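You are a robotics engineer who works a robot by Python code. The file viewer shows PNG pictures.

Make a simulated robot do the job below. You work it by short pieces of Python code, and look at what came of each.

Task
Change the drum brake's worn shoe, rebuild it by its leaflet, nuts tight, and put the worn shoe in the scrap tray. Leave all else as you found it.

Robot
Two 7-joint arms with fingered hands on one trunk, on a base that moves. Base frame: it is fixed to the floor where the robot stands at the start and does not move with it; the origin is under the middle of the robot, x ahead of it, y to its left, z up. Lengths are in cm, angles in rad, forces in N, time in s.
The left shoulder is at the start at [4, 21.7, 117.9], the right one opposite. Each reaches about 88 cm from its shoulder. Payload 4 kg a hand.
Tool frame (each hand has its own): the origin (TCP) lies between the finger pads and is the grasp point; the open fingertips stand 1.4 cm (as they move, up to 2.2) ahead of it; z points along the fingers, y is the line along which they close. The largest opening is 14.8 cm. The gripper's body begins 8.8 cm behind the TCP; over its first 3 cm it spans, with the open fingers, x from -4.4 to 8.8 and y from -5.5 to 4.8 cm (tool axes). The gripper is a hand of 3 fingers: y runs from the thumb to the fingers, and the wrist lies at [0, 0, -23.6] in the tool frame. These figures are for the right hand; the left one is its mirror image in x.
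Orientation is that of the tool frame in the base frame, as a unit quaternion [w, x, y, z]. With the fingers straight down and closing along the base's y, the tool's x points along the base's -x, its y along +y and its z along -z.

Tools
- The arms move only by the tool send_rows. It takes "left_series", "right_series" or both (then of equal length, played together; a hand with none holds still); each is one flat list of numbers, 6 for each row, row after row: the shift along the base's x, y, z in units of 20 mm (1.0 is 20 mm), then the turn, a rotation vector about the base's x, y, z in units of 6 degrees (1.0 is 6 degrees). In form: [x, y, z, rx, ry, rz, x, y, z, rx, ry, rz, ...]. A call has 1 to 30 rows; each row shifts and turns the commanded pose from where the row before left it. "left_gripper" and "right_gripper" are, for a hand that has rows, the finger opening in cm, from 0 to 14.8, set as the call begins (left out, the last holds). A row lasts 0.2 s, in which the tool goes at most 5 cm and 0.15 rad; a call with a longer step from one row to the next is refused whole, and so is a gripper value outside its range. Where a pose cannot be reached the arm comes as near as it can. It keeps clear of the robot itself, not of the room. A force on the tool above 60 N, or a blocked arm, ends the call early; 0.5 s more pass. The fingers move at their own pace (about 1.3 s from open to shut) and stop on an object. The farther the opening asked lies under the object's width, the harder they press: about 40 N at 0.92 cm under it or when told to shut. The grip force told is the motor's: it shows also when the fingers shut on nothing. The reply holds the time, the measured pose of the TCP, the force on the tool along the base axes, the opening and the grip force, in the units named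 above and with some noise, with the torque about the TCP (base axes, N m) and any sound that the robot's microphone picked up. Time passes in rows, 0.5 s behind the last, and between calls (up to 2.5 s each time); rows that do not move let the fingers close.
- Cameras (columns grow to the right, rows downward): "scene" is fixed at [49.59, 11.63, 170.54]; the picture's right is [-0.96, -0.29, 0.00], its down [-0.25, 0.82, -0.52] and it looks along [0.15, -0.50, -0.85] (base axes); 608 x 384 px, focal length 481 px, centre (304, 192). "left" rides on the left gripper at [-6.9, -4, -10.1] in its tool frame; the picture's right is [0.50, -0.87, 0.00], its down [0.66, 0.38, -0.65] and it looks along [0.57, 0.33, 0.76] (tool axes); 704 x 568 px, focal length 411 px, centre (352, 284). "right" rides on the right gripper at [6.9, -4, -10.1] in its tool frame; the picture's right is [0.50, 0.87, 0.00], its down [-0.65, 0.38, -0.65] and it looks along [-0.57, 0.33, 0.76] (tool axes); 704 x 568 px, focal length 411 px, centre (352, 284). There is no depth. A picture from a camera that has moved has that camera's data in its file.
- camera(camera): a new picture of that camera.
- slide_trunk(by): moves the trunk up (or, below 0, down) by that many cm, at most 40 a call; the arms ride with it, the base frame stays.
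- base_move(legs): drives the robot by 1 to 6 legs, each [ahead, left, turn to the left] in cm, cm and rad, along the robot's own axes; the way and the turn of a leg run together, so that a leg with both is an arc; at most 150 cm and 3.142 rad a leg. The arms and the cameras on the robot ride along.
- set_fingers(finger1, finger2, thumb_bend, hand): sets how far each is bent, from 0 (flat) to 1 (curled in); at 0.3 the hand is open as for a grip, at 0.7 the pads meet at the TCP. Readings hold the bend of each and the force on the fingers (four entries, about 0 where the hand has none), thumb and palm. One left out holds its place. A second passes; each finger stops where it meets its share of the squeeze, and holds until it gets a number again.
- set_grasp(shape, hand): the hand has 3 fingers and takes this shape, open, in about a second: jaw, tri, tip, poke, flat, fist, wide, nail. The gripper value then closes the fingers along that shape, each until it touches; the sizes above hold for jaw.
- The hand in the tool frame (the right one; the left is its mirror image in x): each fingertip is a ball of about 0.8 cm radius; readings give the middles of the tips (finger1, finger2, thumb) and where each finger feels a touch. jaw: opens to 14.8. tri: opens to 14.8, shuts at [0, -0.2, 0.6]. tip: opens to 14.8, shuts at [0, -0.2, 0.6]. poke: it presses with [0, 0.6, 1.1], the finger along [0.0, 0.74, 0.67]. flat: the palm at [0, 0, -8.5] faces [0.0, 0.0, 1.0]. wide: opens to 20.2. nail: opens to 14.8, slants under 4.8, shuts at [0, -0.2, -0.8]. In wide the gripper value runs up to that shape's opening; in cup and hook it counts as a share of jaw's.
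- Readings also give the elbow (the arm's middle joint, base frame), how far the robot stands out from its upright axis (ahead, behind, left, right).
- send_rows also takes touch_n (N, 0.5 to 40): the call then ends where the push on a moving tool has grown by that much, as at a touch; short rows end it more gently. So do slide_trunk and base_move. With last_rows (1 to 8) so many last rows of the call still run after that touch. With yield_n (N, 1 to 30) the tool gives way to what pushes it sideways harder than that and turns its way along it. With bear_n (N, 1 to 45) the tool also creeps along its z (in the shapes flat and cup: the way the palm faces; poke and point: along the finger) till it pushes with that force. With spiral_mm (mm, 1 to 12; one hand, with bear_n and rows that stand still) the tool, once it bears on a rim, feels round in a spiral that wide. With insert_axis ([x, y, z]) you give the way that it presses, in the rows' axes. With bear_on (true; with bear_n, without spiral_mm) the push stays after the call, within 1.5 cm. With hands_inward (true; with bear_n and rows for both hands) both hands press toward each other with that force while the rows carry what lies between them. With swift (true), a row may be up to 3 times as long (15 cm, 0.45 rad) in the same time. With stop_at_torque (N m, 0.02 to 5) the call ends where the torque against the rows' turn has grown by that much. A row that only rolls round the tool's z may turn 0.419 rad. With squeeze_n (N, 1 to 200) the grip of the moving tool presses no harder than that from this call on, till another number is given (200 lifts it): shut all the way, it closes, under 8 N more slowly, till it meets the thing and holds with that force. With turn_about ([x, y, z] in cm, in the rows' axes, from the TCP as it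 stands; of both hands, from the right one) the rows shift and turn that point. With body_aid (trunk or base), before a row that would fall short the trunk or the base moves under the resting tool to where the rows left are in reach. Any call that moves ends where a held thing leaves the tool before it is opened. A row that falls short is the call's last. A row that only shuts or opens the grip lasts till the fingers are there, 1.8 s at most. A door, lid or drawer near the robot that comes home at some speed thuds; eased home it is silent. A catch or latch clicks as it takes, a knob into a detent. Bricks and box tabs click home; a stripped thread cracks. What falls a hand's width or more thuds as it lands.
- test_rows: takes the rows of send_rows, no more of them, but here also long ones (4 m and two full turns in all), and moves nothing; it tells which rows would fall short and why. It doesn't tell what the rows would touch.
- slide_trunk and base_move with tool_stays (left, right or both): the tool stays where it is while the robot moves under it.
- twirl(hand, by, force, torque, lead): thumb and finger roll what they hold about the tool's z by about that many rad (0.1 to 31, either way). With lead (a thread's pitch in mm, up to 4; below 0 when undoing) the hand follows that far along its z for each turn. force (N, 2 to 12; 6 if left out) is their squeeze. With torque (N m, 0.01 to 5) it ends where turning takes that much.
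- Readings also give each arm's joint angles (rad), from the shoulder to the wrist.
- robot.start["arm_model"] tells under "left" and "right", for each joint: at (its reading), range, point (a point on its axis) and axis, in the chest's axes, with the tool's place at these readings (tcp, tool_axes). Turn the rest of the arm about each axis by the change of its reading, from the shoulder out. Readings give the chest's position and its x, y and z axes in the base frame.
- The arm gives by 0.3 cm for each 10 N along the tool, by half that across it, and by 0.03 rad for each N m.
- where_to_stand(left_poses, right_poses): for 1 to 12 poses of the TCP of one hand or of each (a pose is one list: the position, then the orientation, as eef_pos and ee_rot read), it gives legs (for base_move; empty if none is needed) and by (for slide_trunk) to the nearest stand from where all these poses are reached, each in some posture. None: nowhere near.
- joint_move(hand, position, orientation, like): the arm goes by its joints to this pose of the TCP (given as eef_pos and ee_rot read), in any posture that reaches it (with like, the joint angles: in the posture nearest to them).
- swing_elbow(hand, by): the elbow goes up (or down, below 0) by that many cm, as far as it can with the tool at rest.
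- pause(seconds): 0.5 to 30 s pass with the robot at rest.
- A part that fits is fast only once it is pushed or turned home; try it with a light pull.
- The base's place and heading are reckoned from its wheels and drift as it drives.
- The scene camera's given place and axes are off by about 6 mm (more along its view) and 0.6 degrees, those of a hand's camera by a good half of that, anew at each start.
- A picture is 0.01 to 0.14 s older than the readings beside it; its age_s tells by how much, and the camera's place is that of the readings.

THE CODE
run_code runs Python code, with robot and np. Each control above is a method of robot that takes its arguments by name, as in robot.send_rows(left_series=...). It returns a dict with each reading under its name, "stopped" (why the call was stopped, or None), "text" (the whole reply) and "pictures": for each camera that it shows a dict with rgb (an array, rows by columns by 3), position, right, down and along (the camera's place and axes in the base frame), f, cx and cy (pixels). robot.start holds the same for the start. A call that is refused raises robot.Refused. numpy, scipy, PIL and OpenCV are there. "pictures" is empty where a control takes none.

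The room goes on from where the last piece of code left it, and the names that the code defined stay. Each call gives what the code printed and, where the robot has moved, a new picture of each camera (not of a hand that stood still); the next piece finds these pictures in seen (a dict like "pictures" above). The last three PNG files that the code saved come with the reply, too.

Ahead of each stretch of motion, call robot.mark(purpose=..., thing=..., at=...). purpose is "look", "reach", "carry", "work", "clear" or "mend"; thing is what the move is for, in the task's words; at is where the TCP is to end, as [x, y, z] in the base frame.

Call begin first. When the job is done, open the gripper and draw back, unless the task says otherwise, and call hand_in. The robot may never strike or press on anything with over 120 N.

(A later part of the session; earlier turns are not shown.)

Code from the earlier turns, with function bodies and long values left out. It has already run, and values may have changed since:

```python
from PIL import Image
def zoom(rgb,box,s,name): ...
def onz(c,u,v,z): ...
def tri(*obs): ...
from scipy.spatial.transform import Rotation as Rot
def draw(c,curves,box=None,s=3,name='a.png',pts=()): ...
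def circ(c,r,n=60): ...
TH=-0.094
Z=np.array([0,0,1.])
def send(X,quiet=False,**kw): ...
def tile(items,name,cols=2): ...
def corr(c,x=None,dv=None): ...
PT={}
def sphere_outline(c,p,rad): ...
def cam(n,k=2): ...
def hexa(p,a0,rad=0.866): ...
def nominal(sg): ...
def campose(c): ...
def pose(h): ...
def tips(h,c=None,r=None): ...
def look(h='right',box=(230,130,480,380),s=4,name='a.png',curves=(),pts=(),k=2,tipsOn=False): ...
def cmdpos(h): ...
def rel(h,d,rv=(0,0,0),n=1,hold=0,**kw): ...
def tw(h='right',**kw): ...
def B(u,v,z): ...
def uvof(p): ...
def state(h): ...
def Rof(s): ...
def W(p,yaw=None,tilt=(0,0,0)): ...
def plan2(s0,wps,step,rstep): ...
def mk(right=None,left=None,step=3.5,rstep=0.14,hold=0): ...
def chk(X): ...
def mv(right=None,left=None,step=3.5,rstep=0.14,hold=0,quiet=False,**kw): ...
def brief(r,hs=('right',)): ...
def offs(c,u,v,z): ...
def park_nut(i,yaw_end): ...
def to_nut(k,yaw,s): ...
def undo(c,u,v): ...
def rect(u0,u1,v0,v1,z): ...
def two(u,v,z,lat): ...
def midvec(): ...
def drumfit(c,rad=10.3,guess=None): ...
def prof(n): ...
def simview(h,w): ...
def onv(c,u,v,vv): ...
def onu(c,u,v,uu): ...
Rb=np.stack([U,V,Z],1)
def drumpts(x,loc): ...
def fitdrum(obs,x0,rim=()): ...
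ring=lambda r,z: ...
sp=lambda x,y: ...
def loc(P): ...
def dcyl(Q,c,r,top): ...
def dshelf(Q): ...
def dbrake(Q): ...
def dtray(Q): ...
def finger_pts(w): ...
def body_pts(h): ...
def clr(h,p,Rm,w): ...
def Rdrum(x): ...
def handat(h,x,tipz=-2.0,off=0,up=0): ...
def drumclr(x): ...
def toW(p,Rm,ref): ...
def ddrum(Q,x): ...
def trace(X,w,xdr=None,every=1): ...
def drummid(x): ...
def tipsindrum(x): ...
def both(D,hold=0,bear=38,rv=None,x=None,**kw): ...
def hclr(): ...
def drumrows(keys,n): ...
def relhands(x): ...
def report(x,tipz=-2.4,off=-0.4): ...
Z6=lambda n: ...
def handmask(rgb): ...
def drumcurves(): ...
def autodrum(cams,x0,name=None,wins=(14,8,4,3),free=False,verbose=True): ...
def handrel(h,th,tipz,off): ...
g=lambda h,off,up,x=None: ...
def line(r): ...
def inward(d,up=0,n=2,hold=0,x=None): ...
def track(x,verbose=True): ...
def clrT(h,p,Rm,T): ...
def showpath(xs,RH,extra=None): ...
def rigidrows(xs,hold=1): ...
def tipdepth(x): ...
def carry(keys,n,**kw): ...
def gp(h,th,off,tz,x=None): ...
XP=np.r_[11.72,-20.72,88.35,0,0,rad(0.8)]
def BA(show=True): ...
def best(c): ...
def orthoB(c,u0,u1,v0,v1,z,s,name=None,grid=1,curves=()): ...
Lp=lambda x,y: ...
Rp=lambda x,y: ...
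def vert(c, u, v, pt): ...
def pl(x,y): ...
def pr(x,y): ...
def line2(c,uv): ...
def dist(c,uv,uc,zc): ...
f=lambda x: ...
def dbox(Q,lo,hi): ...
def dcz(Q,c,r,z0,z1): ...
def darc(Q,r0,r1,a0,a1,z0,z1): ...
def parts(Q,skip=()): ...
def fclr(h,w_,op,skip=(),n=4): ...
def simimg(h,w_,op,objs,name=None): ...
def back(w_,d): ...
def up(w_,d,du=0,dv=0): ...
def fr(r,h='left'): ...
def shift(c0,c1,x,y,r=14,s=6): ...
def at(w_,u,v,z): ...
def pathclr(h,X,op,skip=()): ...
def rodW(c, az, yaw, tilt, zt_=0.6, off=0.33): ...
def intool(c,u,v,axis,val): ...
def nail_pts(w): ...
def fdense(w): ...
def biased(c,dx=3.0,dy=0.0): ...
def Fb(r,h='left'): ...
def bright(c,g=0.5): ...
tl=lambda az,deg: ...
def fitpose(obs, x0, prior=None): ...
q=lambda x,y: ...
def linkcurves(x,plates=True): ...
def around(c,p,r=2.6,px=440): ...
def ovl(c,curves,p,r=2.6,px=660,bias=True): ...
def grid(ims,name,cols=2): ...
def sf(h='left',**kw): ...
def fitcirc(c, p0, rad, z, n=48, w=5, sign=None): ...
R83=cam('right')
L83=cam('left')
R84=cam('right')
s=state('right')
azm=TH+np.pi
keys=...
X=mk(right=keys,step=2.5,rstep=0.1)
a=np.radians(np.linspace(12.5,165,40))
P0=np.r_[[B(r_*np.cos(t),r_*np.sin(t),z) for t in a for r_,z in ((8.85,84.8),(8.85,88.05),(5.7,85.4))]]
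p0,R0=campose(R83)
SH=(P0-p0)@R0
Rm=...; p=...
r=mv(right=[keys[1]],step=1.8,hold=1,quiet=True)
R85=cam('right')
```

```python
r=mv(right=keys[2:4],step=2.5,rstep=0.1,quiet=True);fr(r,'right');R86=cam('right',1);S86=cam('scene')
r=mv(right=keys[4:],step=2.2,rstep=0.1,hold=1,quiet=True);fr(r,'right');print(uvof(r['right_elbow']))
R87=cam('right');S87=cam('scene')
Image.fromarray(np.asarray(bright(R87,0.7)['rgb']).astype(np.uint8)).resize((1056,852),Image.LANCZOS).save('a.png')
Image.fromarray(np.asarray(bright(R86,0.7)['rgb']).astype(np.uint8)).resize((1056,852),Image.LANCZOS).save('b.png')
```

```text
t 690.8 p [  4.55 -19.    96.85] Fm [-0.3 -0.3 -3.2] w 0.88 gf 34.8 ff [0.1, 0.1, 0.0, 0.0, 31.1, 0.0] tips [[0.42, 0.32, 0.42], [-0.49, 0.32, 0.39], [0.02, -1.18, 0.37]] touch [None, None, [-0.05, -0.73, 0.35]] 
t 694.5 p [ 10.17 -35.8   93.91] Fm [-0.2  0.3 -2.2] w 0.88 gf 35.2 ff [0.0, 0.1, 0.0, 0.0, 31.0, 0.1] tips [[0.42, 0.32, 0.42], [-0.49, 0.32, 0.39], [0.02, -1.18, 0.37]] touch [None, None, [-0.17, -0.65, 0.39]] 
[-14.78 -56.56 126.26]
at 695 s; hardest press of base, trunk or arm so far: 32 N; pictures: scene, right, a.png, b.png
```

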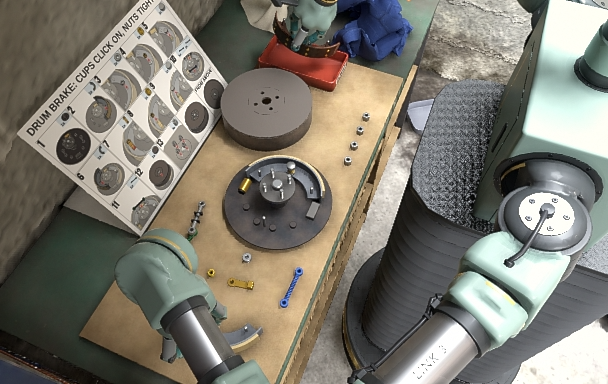

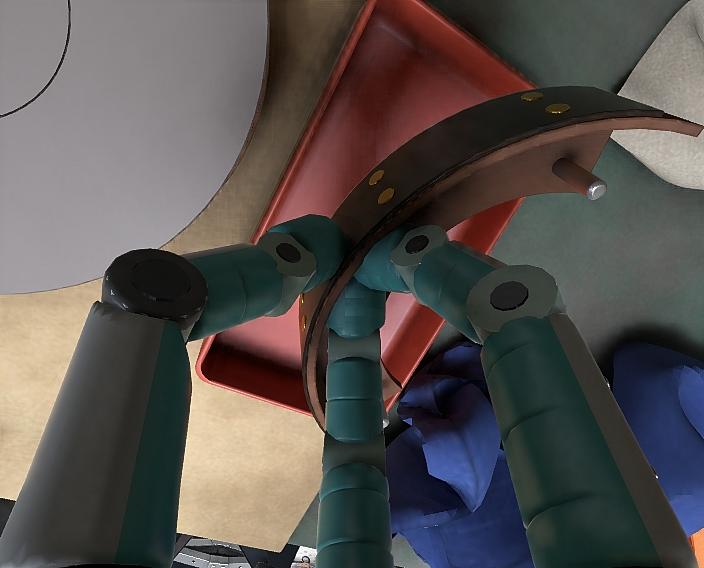

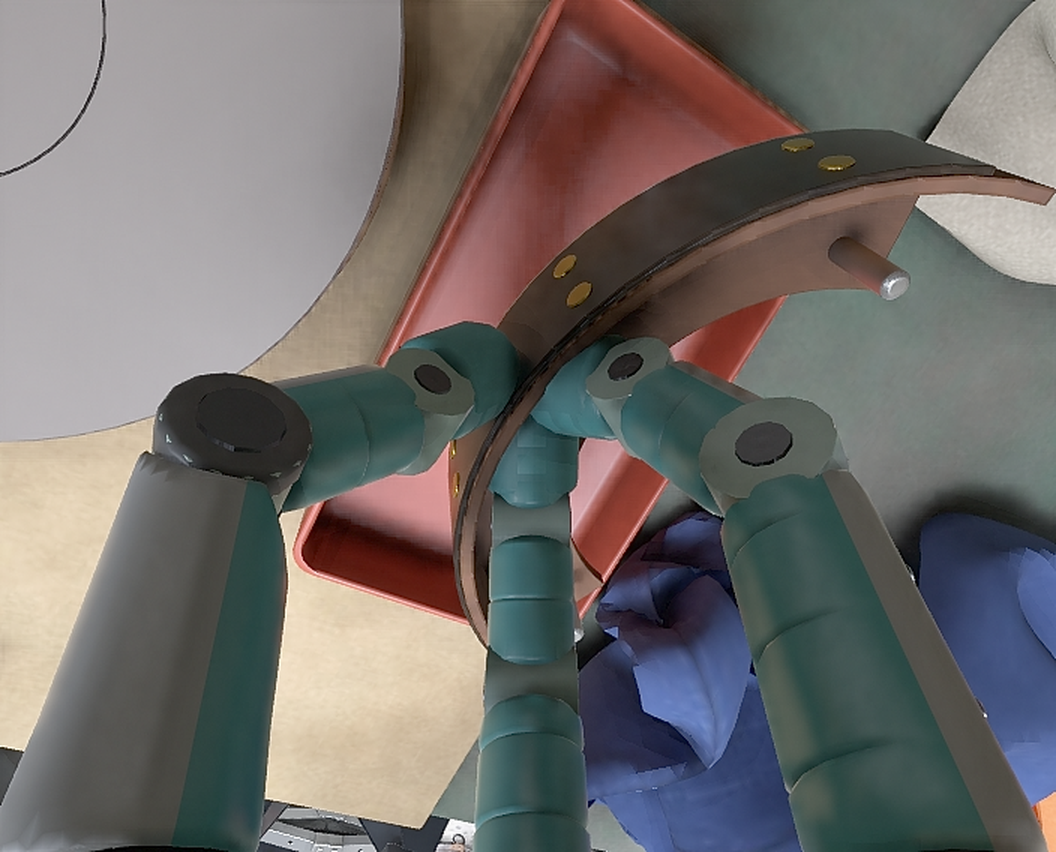

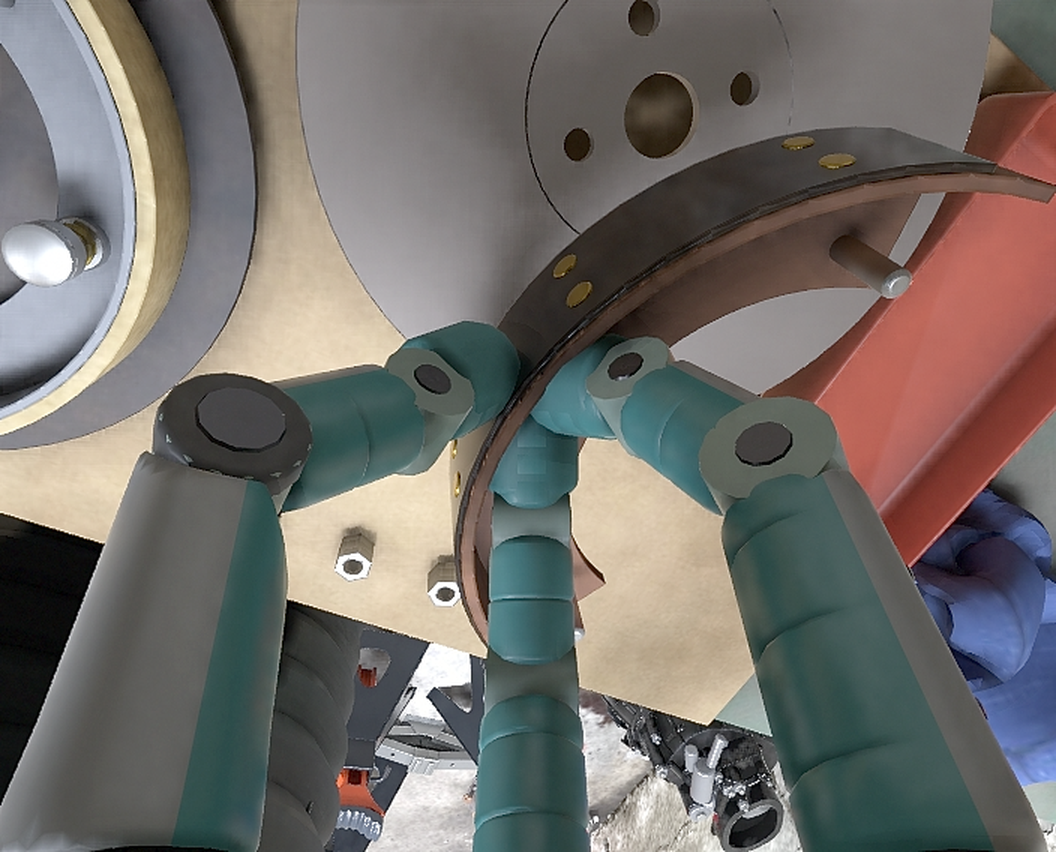

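```python
c=corr(R87);p,Rm=campose(R87);Qs=p+SH@Rm.T
print('shoe extents',loc(Qs).min(0).round(2),loc(Qs).max(0).round(2))
foot=Qs[0::3].copy();foot[:,2]=86.4
i1=orthoB(c,-3,24,-48,-29,86.4,32,None,grid=2,curves=[foot])
foot2=foot.copy()
i2=orthoB(corr(S87) if False else S87,-3,24,-48,-29,86.4,32,None,grid=2,curves=[foot])
grid([i1,i2],'a.png')
draw(c,[Qs[0::3],Qs[1::3],Qs[2::3]],None,1.6,'b.png')
for px in ((297,548),(588,612),(575,-5),(805,132)):
    print(uvof(onz(c,px[0]/1.5,px[1]/1.5,86.4)).round(2))
```

```text
shoe extents [  1.63 -42.58  88.86] [ 19.09 -34.93  96.28]
[  0.9  -33.16  86.4 ]
[  2.1  -44.18  86.4 ]
[ 19.45 -33.73  86.4 ]
[ 20.06 -41.74  86.4 ]
at 695 s; hardest press of base, trunk or arm so far: 32 N; pictures: a.png, b.png
```

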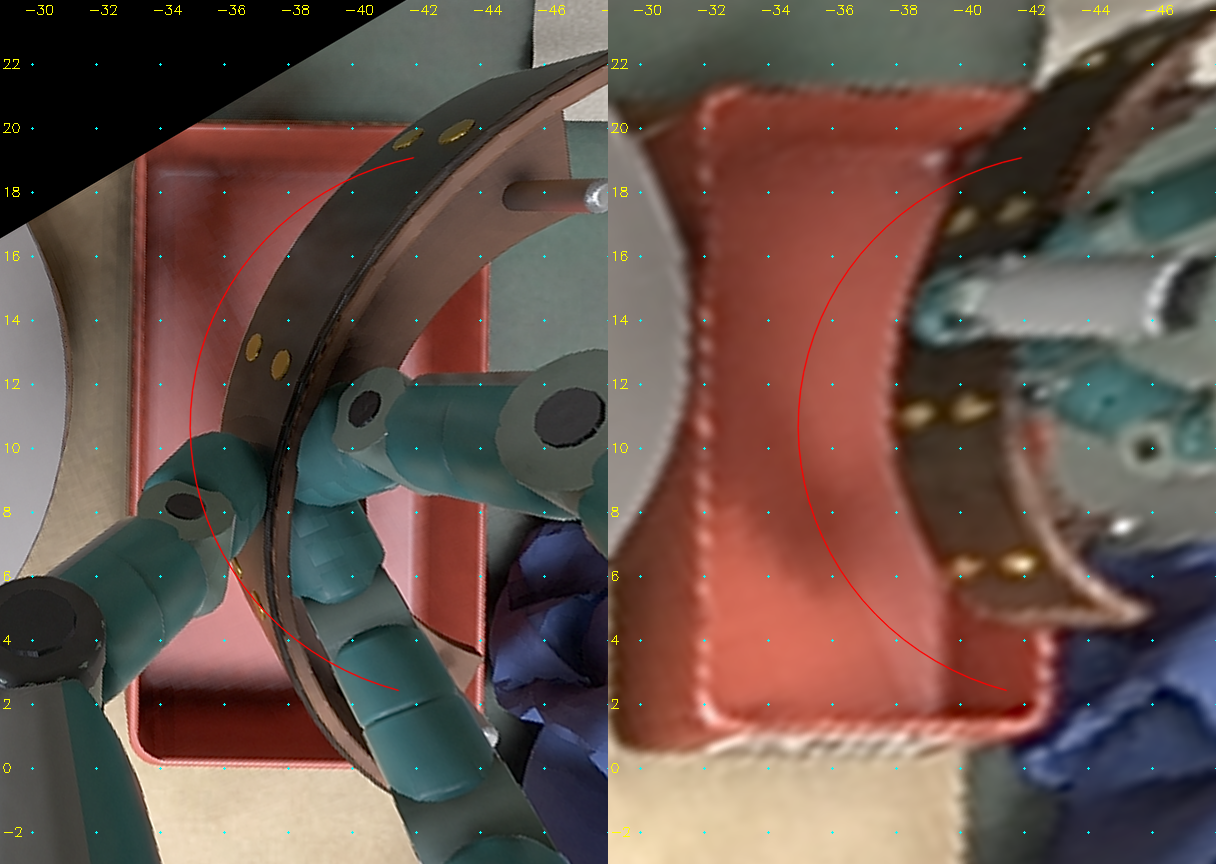

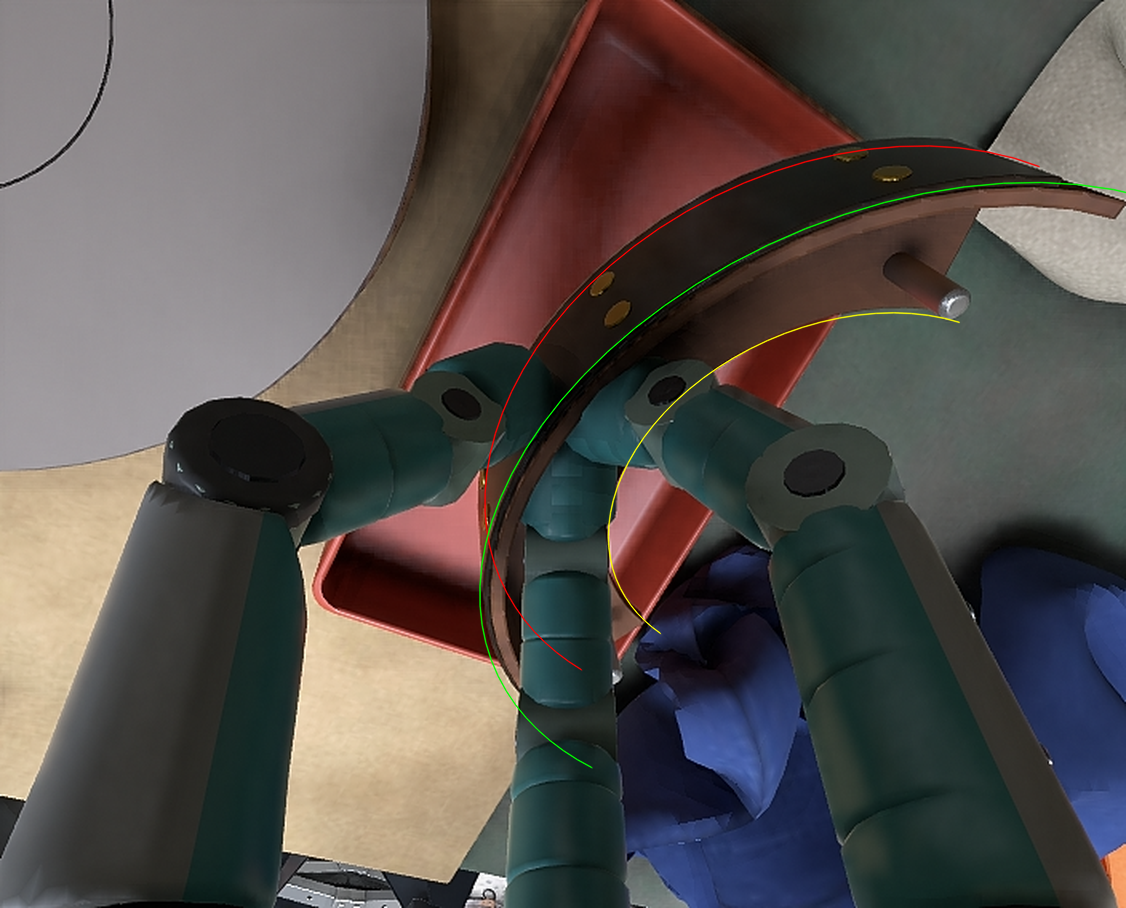

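```python
k2=[W(B(10.3,-36.15,90.4),3.047,tl(azm,18)),W(B(10.4,-36.25,88.1),3.047,tl(azm,11.5))]
X=mk(right=k2,step=1.3,rstep=0.05);print(chk(X));pathclr('right',X,0.9,skip=('cupL','knob','rimL','webL','pins'))
r=send(X,quiet=True,touch_n=8);fr(r,'right')
if not r['stopped']:
    r=mv(right=[W(B(10.4,-36.25,86.2),3.047,tl(azm,10))],step=0.3,rstep=0.05,quiet=True,touch_n=3.0);fr(r,'right')
print(r['right_wrist_torque'],uvof(r['right_elbow']))
R88=cam('right')
```

```text
every row is in reach
right fingertips at the last pose, as now bent (base frame): [[76.0, -73.9, 87.8], [75.2, -73.7, 87.6], [75.8, -72.3, 87.7]]
6 rows [('shelf', (0.52, 5)), ('drum', (1.91, 5)), ('plate', (22.14, 5)), ('rimR', (23.04, 5))]
t 697.3 p [ 10.35 -36.23  88.21] Fm [-0.3  0.5 -3. ] w 0.88 gf 35.3 ff [0.0, 0.0, 0.0, 0.0, 31.0, 0.1] tips [[0.42, 0.32, 0.42], [-0.49, 0.32, 0.39], [0.02, -1.18, 0.37]] touch [None, None, [0.06, -0.74, 0.42]] 
t 700.1 p [ 10.38 -36.23  86.4 ] Fm [-1.  -0.4 -0.5] w 0.88 gf 34.6 ff [0.0, 0.1, 0.1, 0.0, 30.8, 0.0] tips [[0.42, 0.32, 0.42], [-0.51, 0.18, 0.38], [0.02, -1.18, 0.37]] touch [None, None, [-0.03, -0.79, 0.4]] stopped in row 9 (right hand): the force on the tool changed by as much as was asked; the commanded pose now lies on the row's line, as far along as the tool got
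[-0.09, 0.07, -0.05] [-11.61 -54.41 122.4 ]
at 700 s; hardest press of base, trunk or arm so far: 32 N; pictures: scene, right
```

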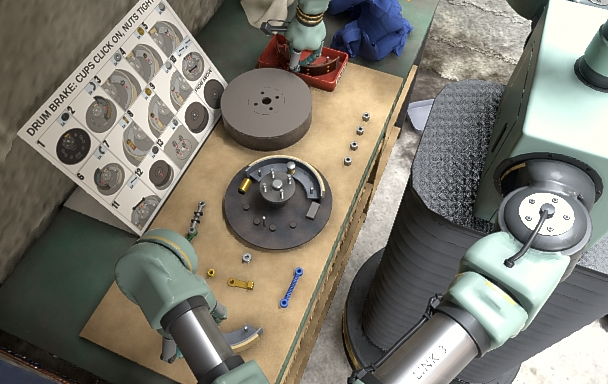

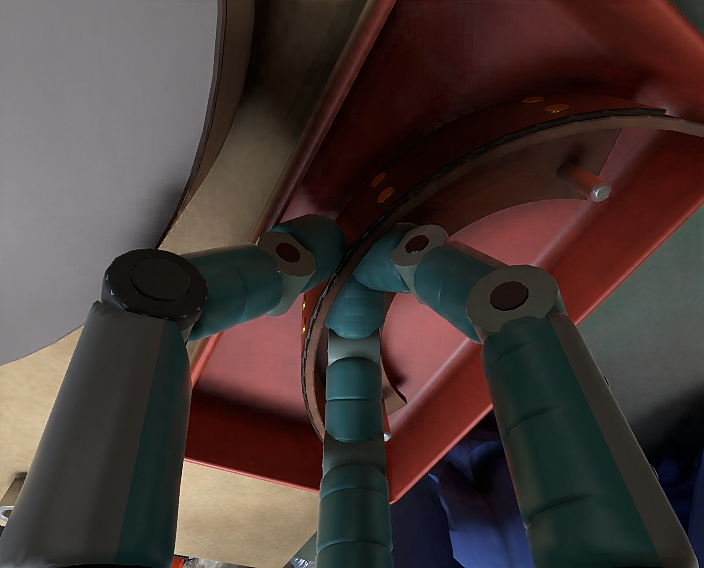

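```python
r=rel('right',-Z*0.2,n=1,hold=1,quiet=True);fr(r,'right')
robot.mark(purpose='clear',thing='worn shoe',at=[float(a) for a in B(0,-35,95)])
r=rel('right',Z*0,n=3,quiet=True,right_gripper=2.0);fr(r,'right')
R89=cam('right',1)
k3=[W(B(10.1,-36.25,88.6),3.047,tl(azm,14)),W(B(7.5,-36,91.5),3.047,tl(azm,16)),W(B(0,-35,95),3.047,tl(azm,10))]
X=mk(right=k3,step=2.0,rstep=0.06);print(chk(X));pathclr('right',X,2.0,skip=('cupL','knob','rimL','webL','pins'))
```

```text
t 700.6 p [ 10.39 -36.21  86.35] Fm [-1.2 -1.   2.3] w 0.89 gf 34.7 ff [0.0, 0.0, 0.1, 0.0, 31.0, 0.0] tips [[0.42, 0.32, 0.42], [-0.51, 0.18, 0.38], [0.02, -1.18, 0.37]] touch [None, None, [0.03, -0.7, 0.41]] 
t 702.9 p [ 10.38 -36.31  86.54] Fm [-0.1 -1.9  0.5] w 1.97 gf 0.0 ff [0.0, 0.4, 0.0, 0.0, 3.7, 0.0] tips [[1.6, 0.95, 0.54], [-1.47, 0.93, 0.59], [0.02, -1.81, 0.61]] touch [None, [-1.67, 0.39, 1.51], [-0.08, -3.13, -0.33]] 
every row is in reach
right fingertips at the last pose, as now bent (base frame): [[67.0, -72.3, 94.7], [63.9, -72.1, 94.2], [65.6, -69.5, 94.4]]
10 rows [('drum', (0.58, 0)), ('shelf', (1.27, 2)), ('plate', (21.31, 0)), ('rimR', (22.52, 0))]
at 703 s; hardest press of base, trunk or arm so far: 32 N; pictures: scene, right
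```

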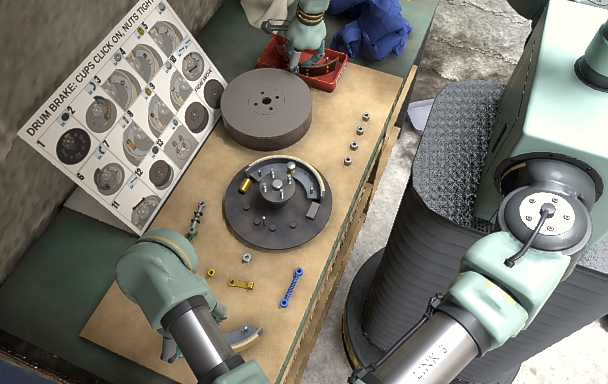

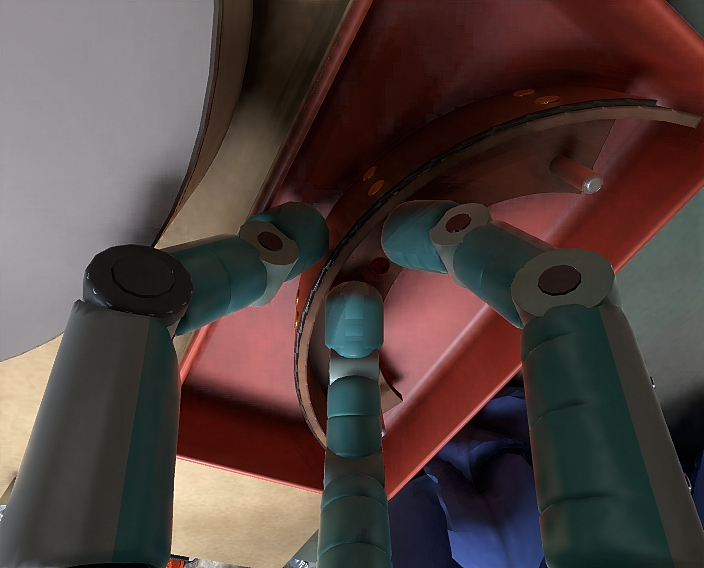

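```python
r=send(X,quiet=True);fr(r,'right')
R90=cam('right');S90=cam('scene',3)
zoom(S90['rgb'],(200,10,400,270),4.5,'a.png')
c=biased(L83)
orthoB(c,-10,12,20,36,84.45,45,'b.png',grid=1)
```

```text
t 705.4 p [ -0.1  -35.07  95.06] Fm [ 0.4  0.4 -0.7] w 1.9 gf 0.1 ff [0.1, 0.0, 0.0, 0.0, 0.1, 0.0] tips [[1.6, 0.95, 0.54], [-1.6, 0.9, 0.62], [0.02, -1.81, 0.61]] touch None
at 705 s; hardest press of base, trunk or arm so far: 32 N; pictures: scene, right, a.png, b.png
```

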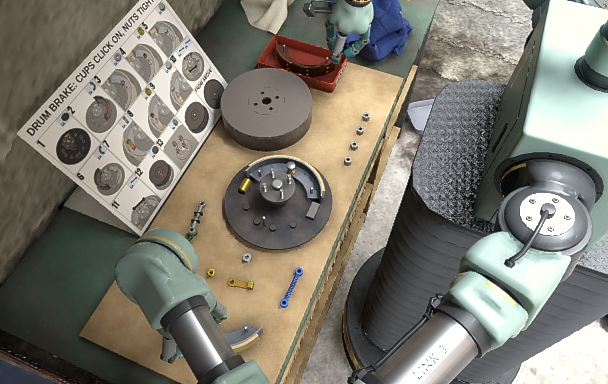

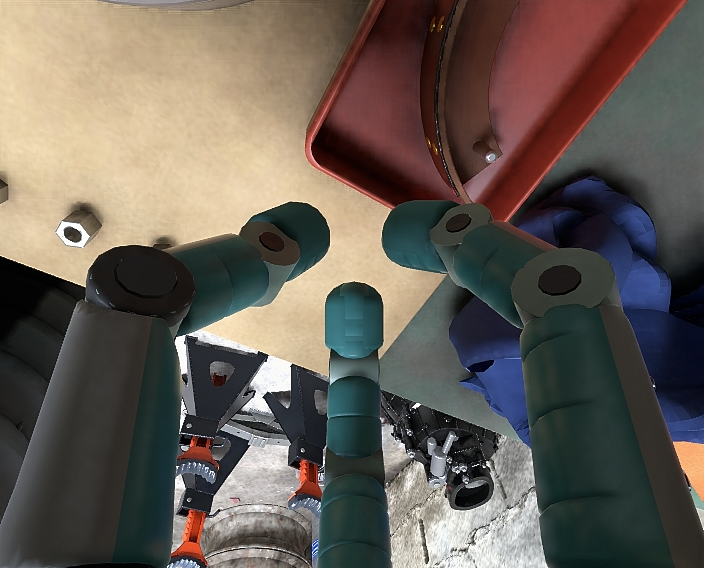

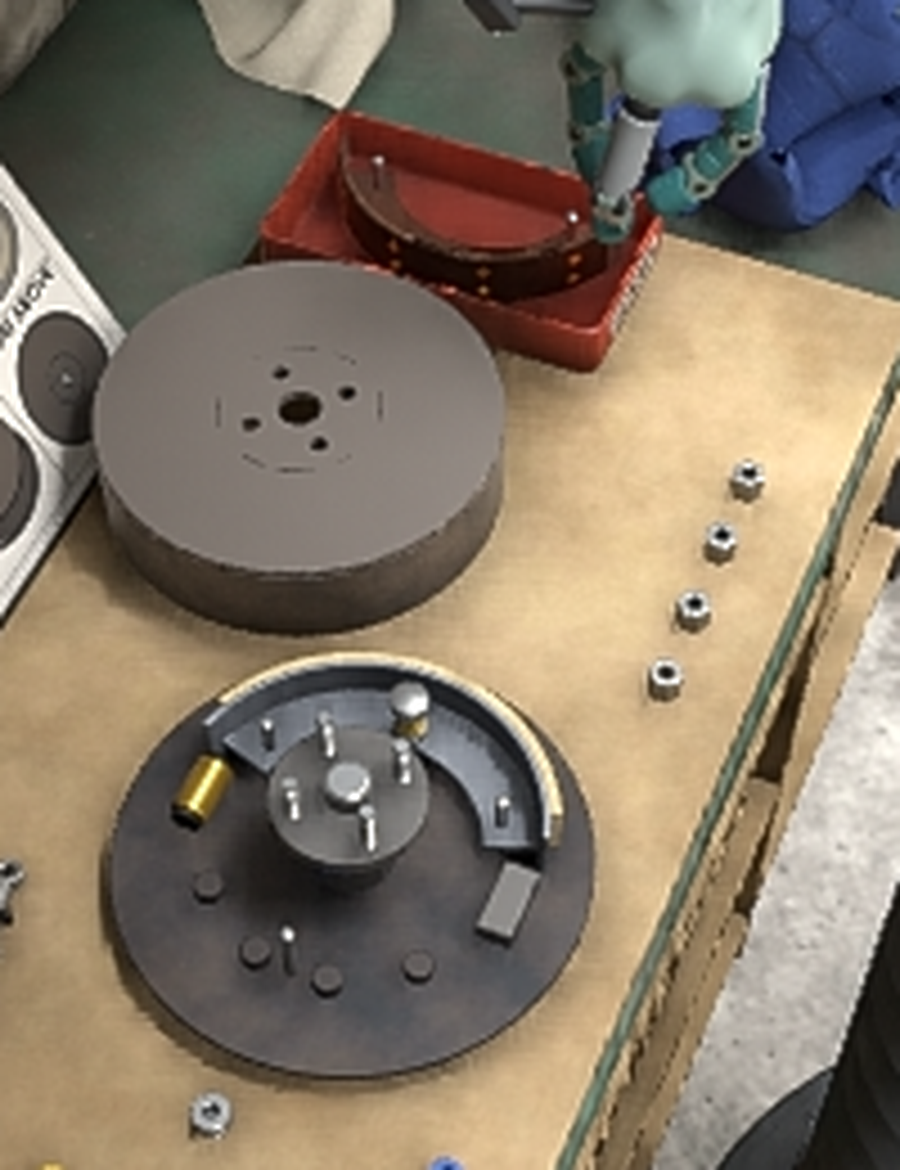

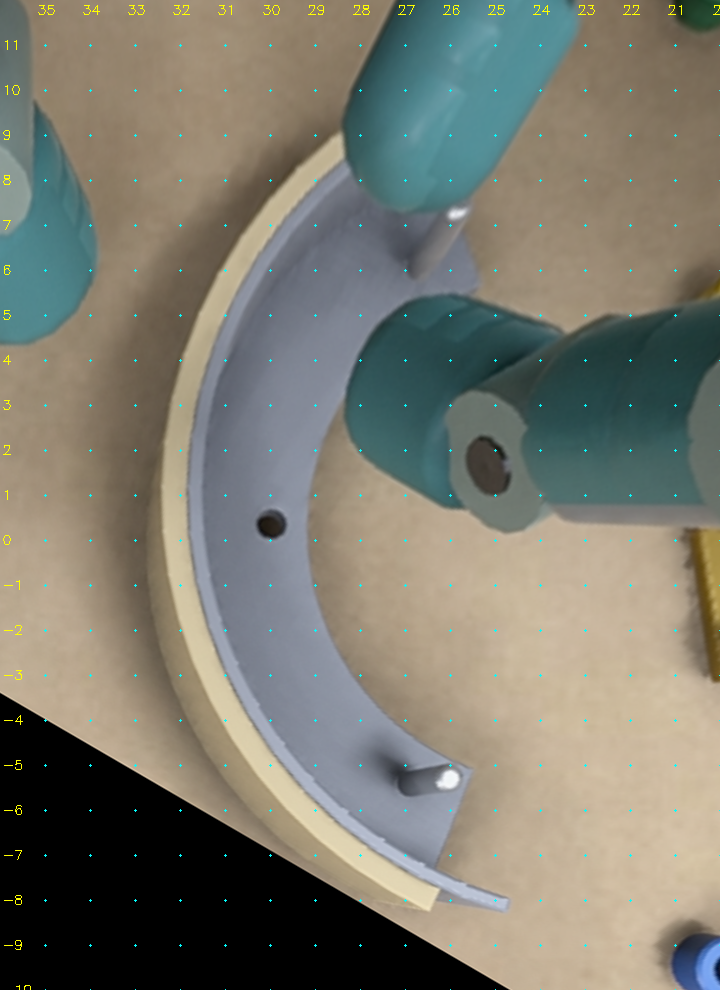

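```python
tile([(bright(R85,0.6),(295,110,385,210),7),(bright(R83,0.7),(370,275,430,335),10),(bright(L83,0.8),(310,125,370,185),10),(bright(R86,0.8),(0,125,90,215),7)],'a.png')
cb=corr(R85)
orthoB(cb,-11,11,-4,12,85.4,40,'b.png',grid=1)
print({k:uvof(v).round(2) for k,v in PT.items()})
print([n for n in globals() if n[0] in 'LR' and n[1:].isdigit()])
```

```text
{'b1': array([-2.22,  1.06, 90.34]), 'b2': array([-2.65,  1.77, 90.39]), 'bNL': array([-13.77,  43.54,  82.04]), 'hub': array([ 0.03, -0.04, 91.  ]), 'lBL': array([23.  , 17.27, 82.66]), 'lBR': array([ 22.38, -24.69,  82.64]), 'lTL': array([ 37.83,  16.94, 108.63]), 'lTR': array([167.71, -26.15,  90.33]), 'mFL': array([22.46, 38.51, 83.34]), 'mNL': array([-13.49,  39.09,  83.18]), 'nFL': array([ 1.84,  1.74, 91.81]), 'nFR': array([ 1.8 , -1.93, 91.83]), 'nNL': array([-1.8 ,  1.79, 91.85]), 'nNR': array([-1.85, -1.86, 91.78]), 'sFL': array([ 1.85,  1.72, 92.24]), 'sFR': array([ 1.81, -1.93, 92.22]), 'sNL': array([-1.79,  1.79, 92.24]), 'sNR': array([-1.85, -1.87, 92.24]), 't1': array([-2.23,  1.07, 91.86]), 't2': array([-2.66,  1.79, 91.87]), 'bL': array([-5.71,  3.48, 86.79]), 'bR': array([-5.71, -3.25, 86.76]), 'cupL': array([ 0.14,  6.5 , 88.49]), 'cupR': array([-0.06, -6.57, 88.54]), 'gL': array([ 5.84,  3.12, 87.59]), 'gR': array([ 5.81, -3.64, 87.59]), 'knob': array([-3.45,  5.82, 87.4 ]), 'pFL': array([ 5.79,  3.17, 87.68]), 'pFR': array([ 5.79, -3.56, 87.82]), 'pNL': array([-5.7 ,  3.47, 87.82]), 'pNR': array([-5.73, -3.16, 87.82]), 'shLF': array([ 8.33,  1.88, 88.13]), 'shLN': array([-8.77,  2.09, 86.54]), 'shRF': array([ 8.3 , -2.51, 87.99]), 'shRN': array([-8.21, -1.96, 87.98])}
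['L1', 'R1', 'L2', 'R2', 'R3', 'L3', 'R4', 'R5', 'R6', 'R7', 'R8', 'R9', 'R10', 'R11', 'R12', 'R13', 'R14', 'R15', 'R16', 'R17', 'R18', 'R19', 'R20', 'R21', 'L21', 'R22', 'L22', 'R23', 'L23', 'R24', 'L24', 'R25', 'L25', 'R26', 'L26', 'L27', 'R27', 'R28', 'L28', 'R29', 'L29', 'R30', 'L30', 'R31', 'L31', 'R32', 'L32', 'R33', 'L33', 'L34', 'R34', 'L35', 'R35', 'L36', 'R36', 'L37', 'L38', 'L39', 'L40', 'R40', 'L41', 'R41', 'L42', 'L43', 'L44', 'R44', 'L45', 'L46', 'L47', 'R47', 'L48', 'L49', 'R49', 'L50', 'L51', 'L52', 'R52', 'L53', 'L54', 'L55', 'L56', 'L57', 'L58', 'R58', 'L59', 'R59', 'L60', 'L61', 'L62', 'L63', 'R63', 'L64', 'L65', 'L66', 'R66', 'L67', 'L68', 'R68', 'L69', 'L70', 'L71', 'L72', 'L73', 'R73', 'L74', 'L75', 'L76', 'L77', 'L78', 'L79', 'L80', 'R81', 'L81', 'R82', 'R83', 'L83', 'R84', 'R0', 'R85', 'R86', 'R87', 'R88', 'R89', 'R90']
at 705 s; hardest press of base, trunk or arm so far: 32 N; pictures: a.png, b.png
```

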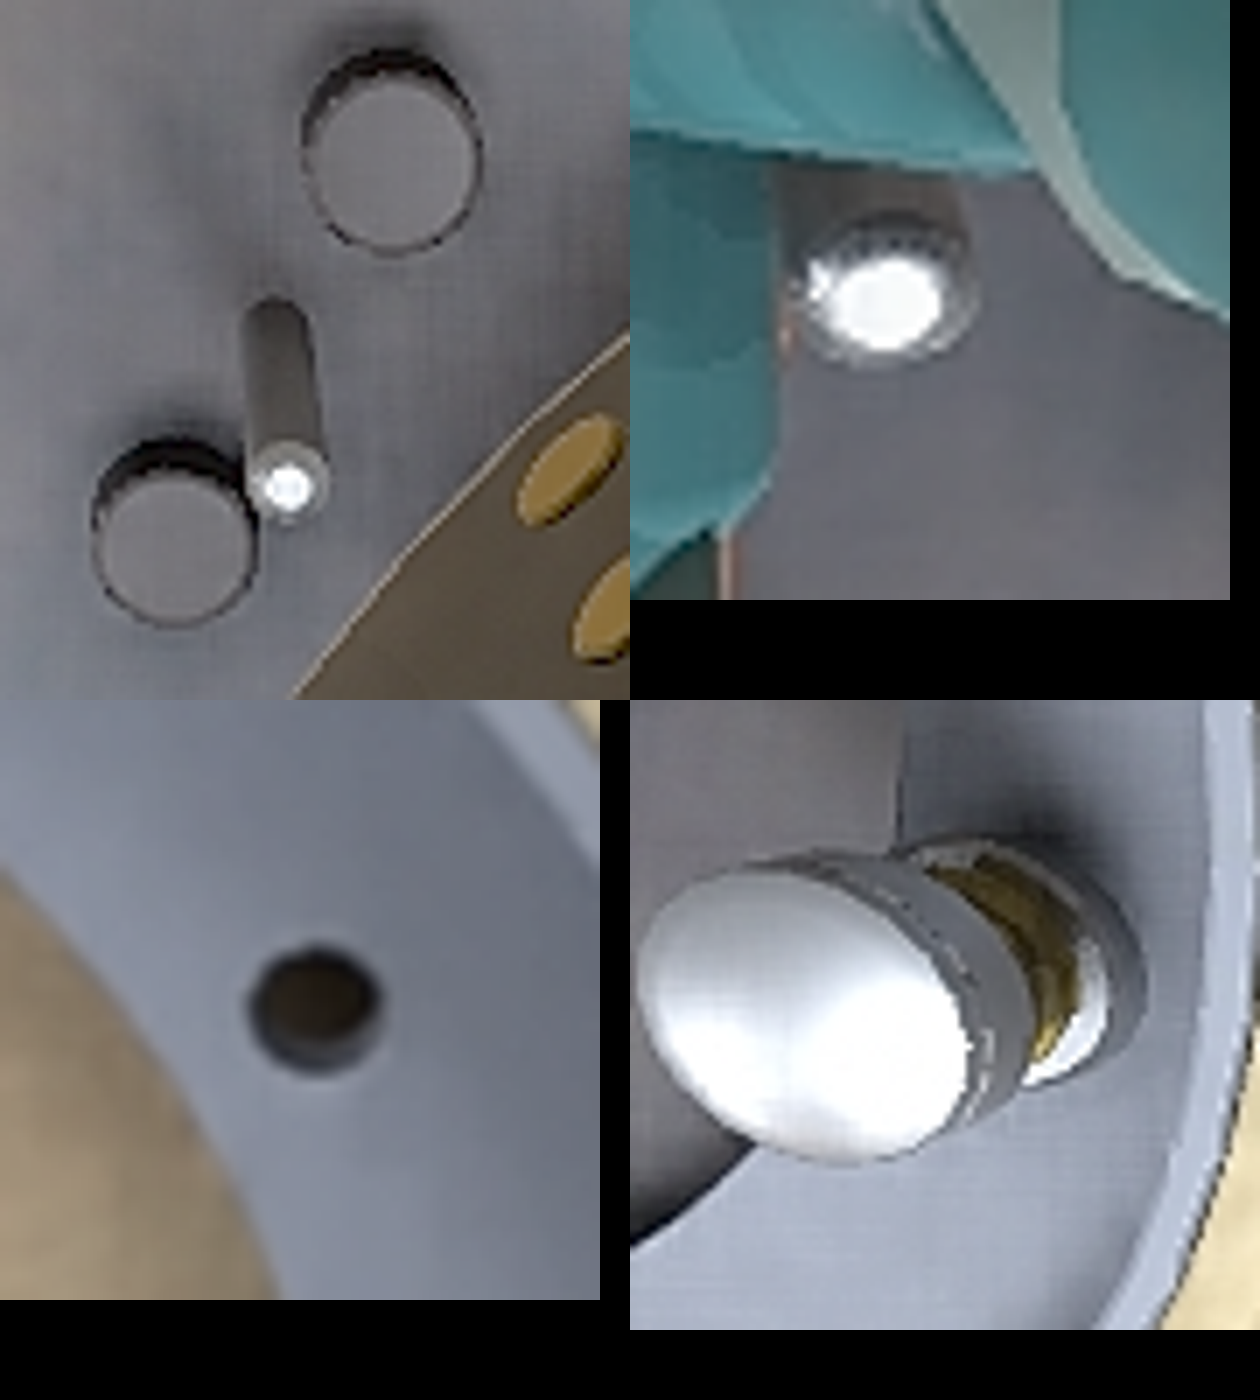

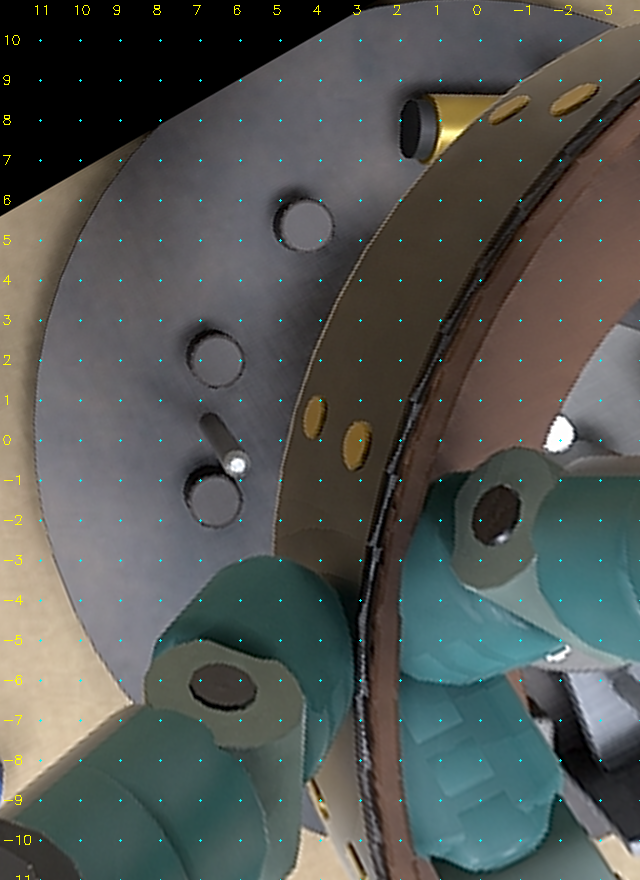

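```python
p,e=tri((corr(R83),395.6,305.3),(corr(R85),336.0,179.6));print('pin top',uvof(p).round(2),e.round(3))
for c_,uv in ((R83,(395.6,305.3)),(R85,(336.0,179.6))): print(uvof(onz(corr(c_),*uv,88.25)).round(2))
print('base',uvof(onz(corr(R85),334.6,157.4,84.3)).round(2))
def arcp(r_,a0,a1,z,n=50):
    a=np.radians(np.linspace(a0,a1,n));return np.stack([r_*np.cos(a),r_*np.sin(a)-6.5,np.full(n,z)],1)
# shoe frame: origin at the hole on the web's top, y outward
def shoecurves(x):
    Rm=Rb@Rot.from_rotvec(x[3:]).as_matrix();p=B(*x[:3])
    cv=[arcp(8.4,13,167,2.05),arcp(8.75,13,167,2.05),arcp(9.3,21,159,2.05),arcp(5.7,22,158,0),circ((0,0,0),0.33),circ((5.7,-3.17,1.8),0.25),circ((-5.7,-3.17,1.8),0.25),circ((5.7,-3.17,0),0.25),circ((-5.7,-3.17,0),0.25)]
    return [p+c@Rm.T for c in cv]
XS=np.array([0.35,30.0,84.45,0,0,-0.022])
draw(biased(L83),shoecurves(XS),(110,0,440,310),4,'a.png')
```

```text
pin top [ 0.21  6.67 88.29] [0.03 0.03]
[ 0.16  6.67 88.25]
[ 0.23  6.64 88.25]
base [ 0.15  6.55 84.3 ]
at 705 s; hardest press of base, trunk or arm so far: 32 N; pictures: a.png
```

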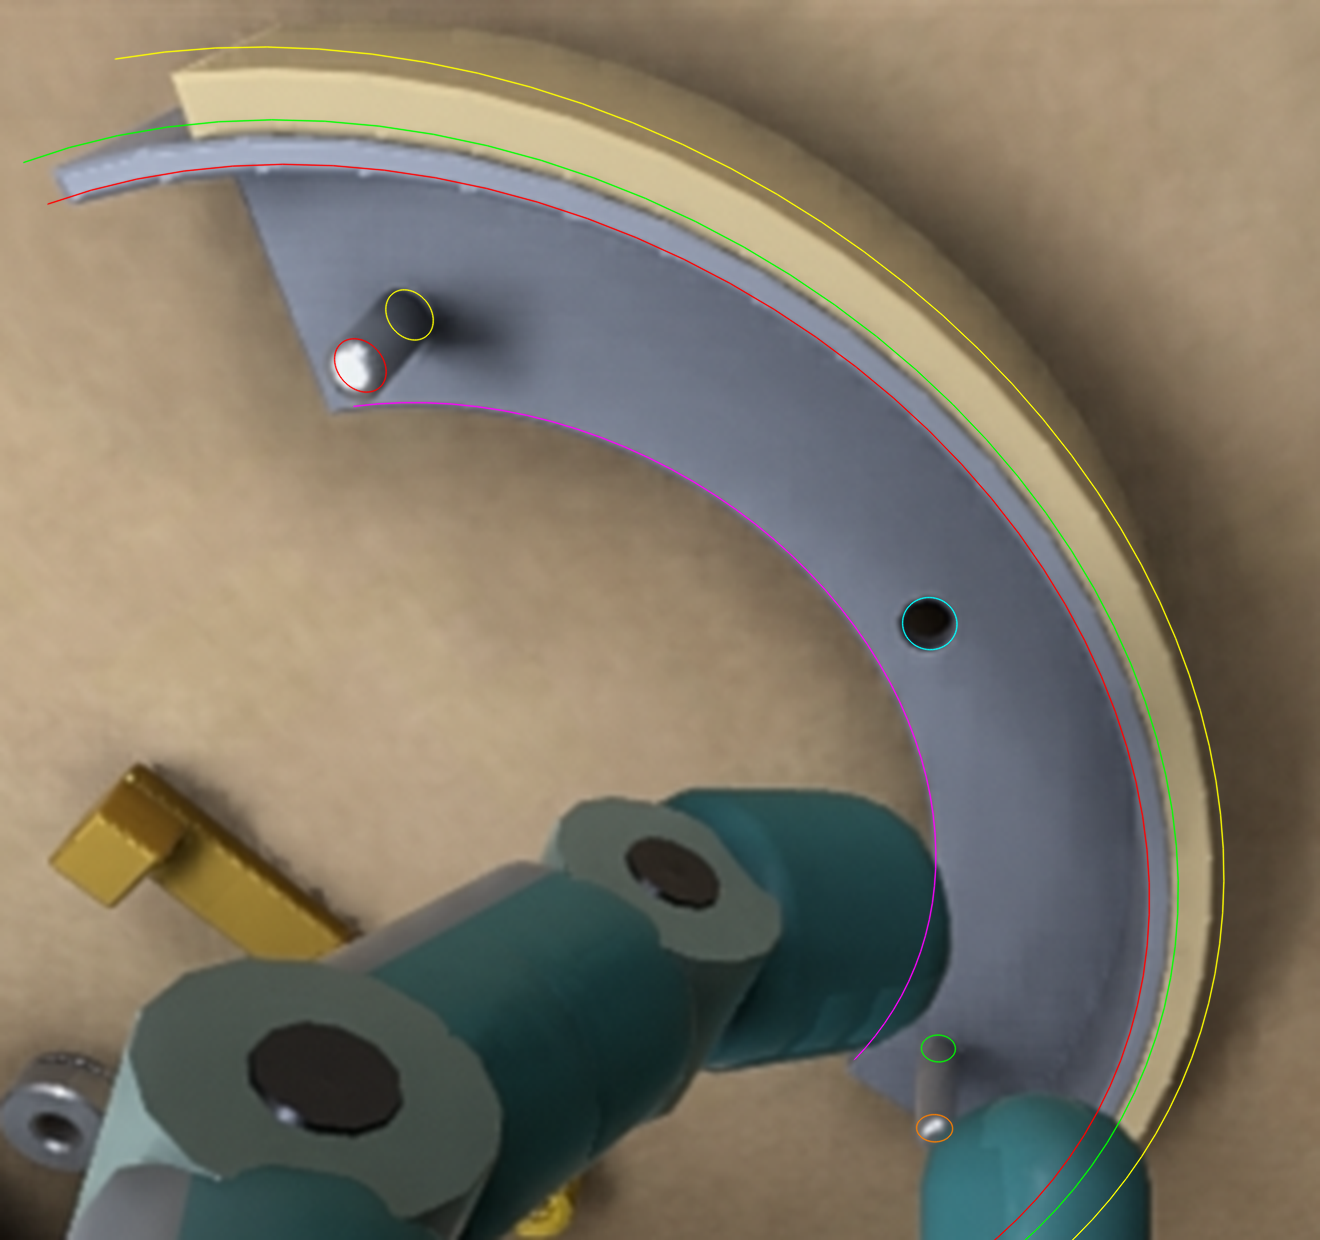

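```python
def shoecurves(x):
    Rm=Rb@Rot.from_rotvec(x[3:]).as_matrix();p=B(*x[:3])
    cv=[arcp(8.33,14.3,165.7,2.05),arcp(8.61,14.3,165.7,2.05),arcp(9.12,23,157,2.0),arcp(5.68,20,160,0),circ((0,0,0),0.34),circ((5.7,-3.17,1.8),0.25),circ((-5.7,-3.17,1.8),0.25),circ((5.7,-3.17,0),0.25),circ((-5.7,-3.17,0),0.25)]
    return [p+c@Rm.T for c in cv]
YS_=3.047-0.022
g=W(B(0.39,31.72,86.2),YS_)
robot.mark(purpose='reach',thing='new shoe',at=[float(a) for a in g[:3]])
r=mv(left=[up(g,2.6)],step=1.5,hold=1,quiet=True,left_gripper=3.2,squeeze_n=35);fr(r);print(r['left_shape'])
L91=cam('left')
draw(biased(L91),shoecurves(XS),(0,0,704,520),2,'a.png')
```

```text
t 706.9 p [ 0.49 31.73 88.86] Fm [-0.   0.2  0.1] w 3.21 gf 0.0 ff [0.1, 0.1, 0.0, 0.0, 0.0, 0.1] tips [[-2.07, 1.2, -0.77], [2.15, 1.19, -0.78], [-0.03, -2.41, -0.77]] touch None 
nail
at 707 s; hardest press of base, trunk or arm so far: 32 N; pictures: scene, left, a.png
```

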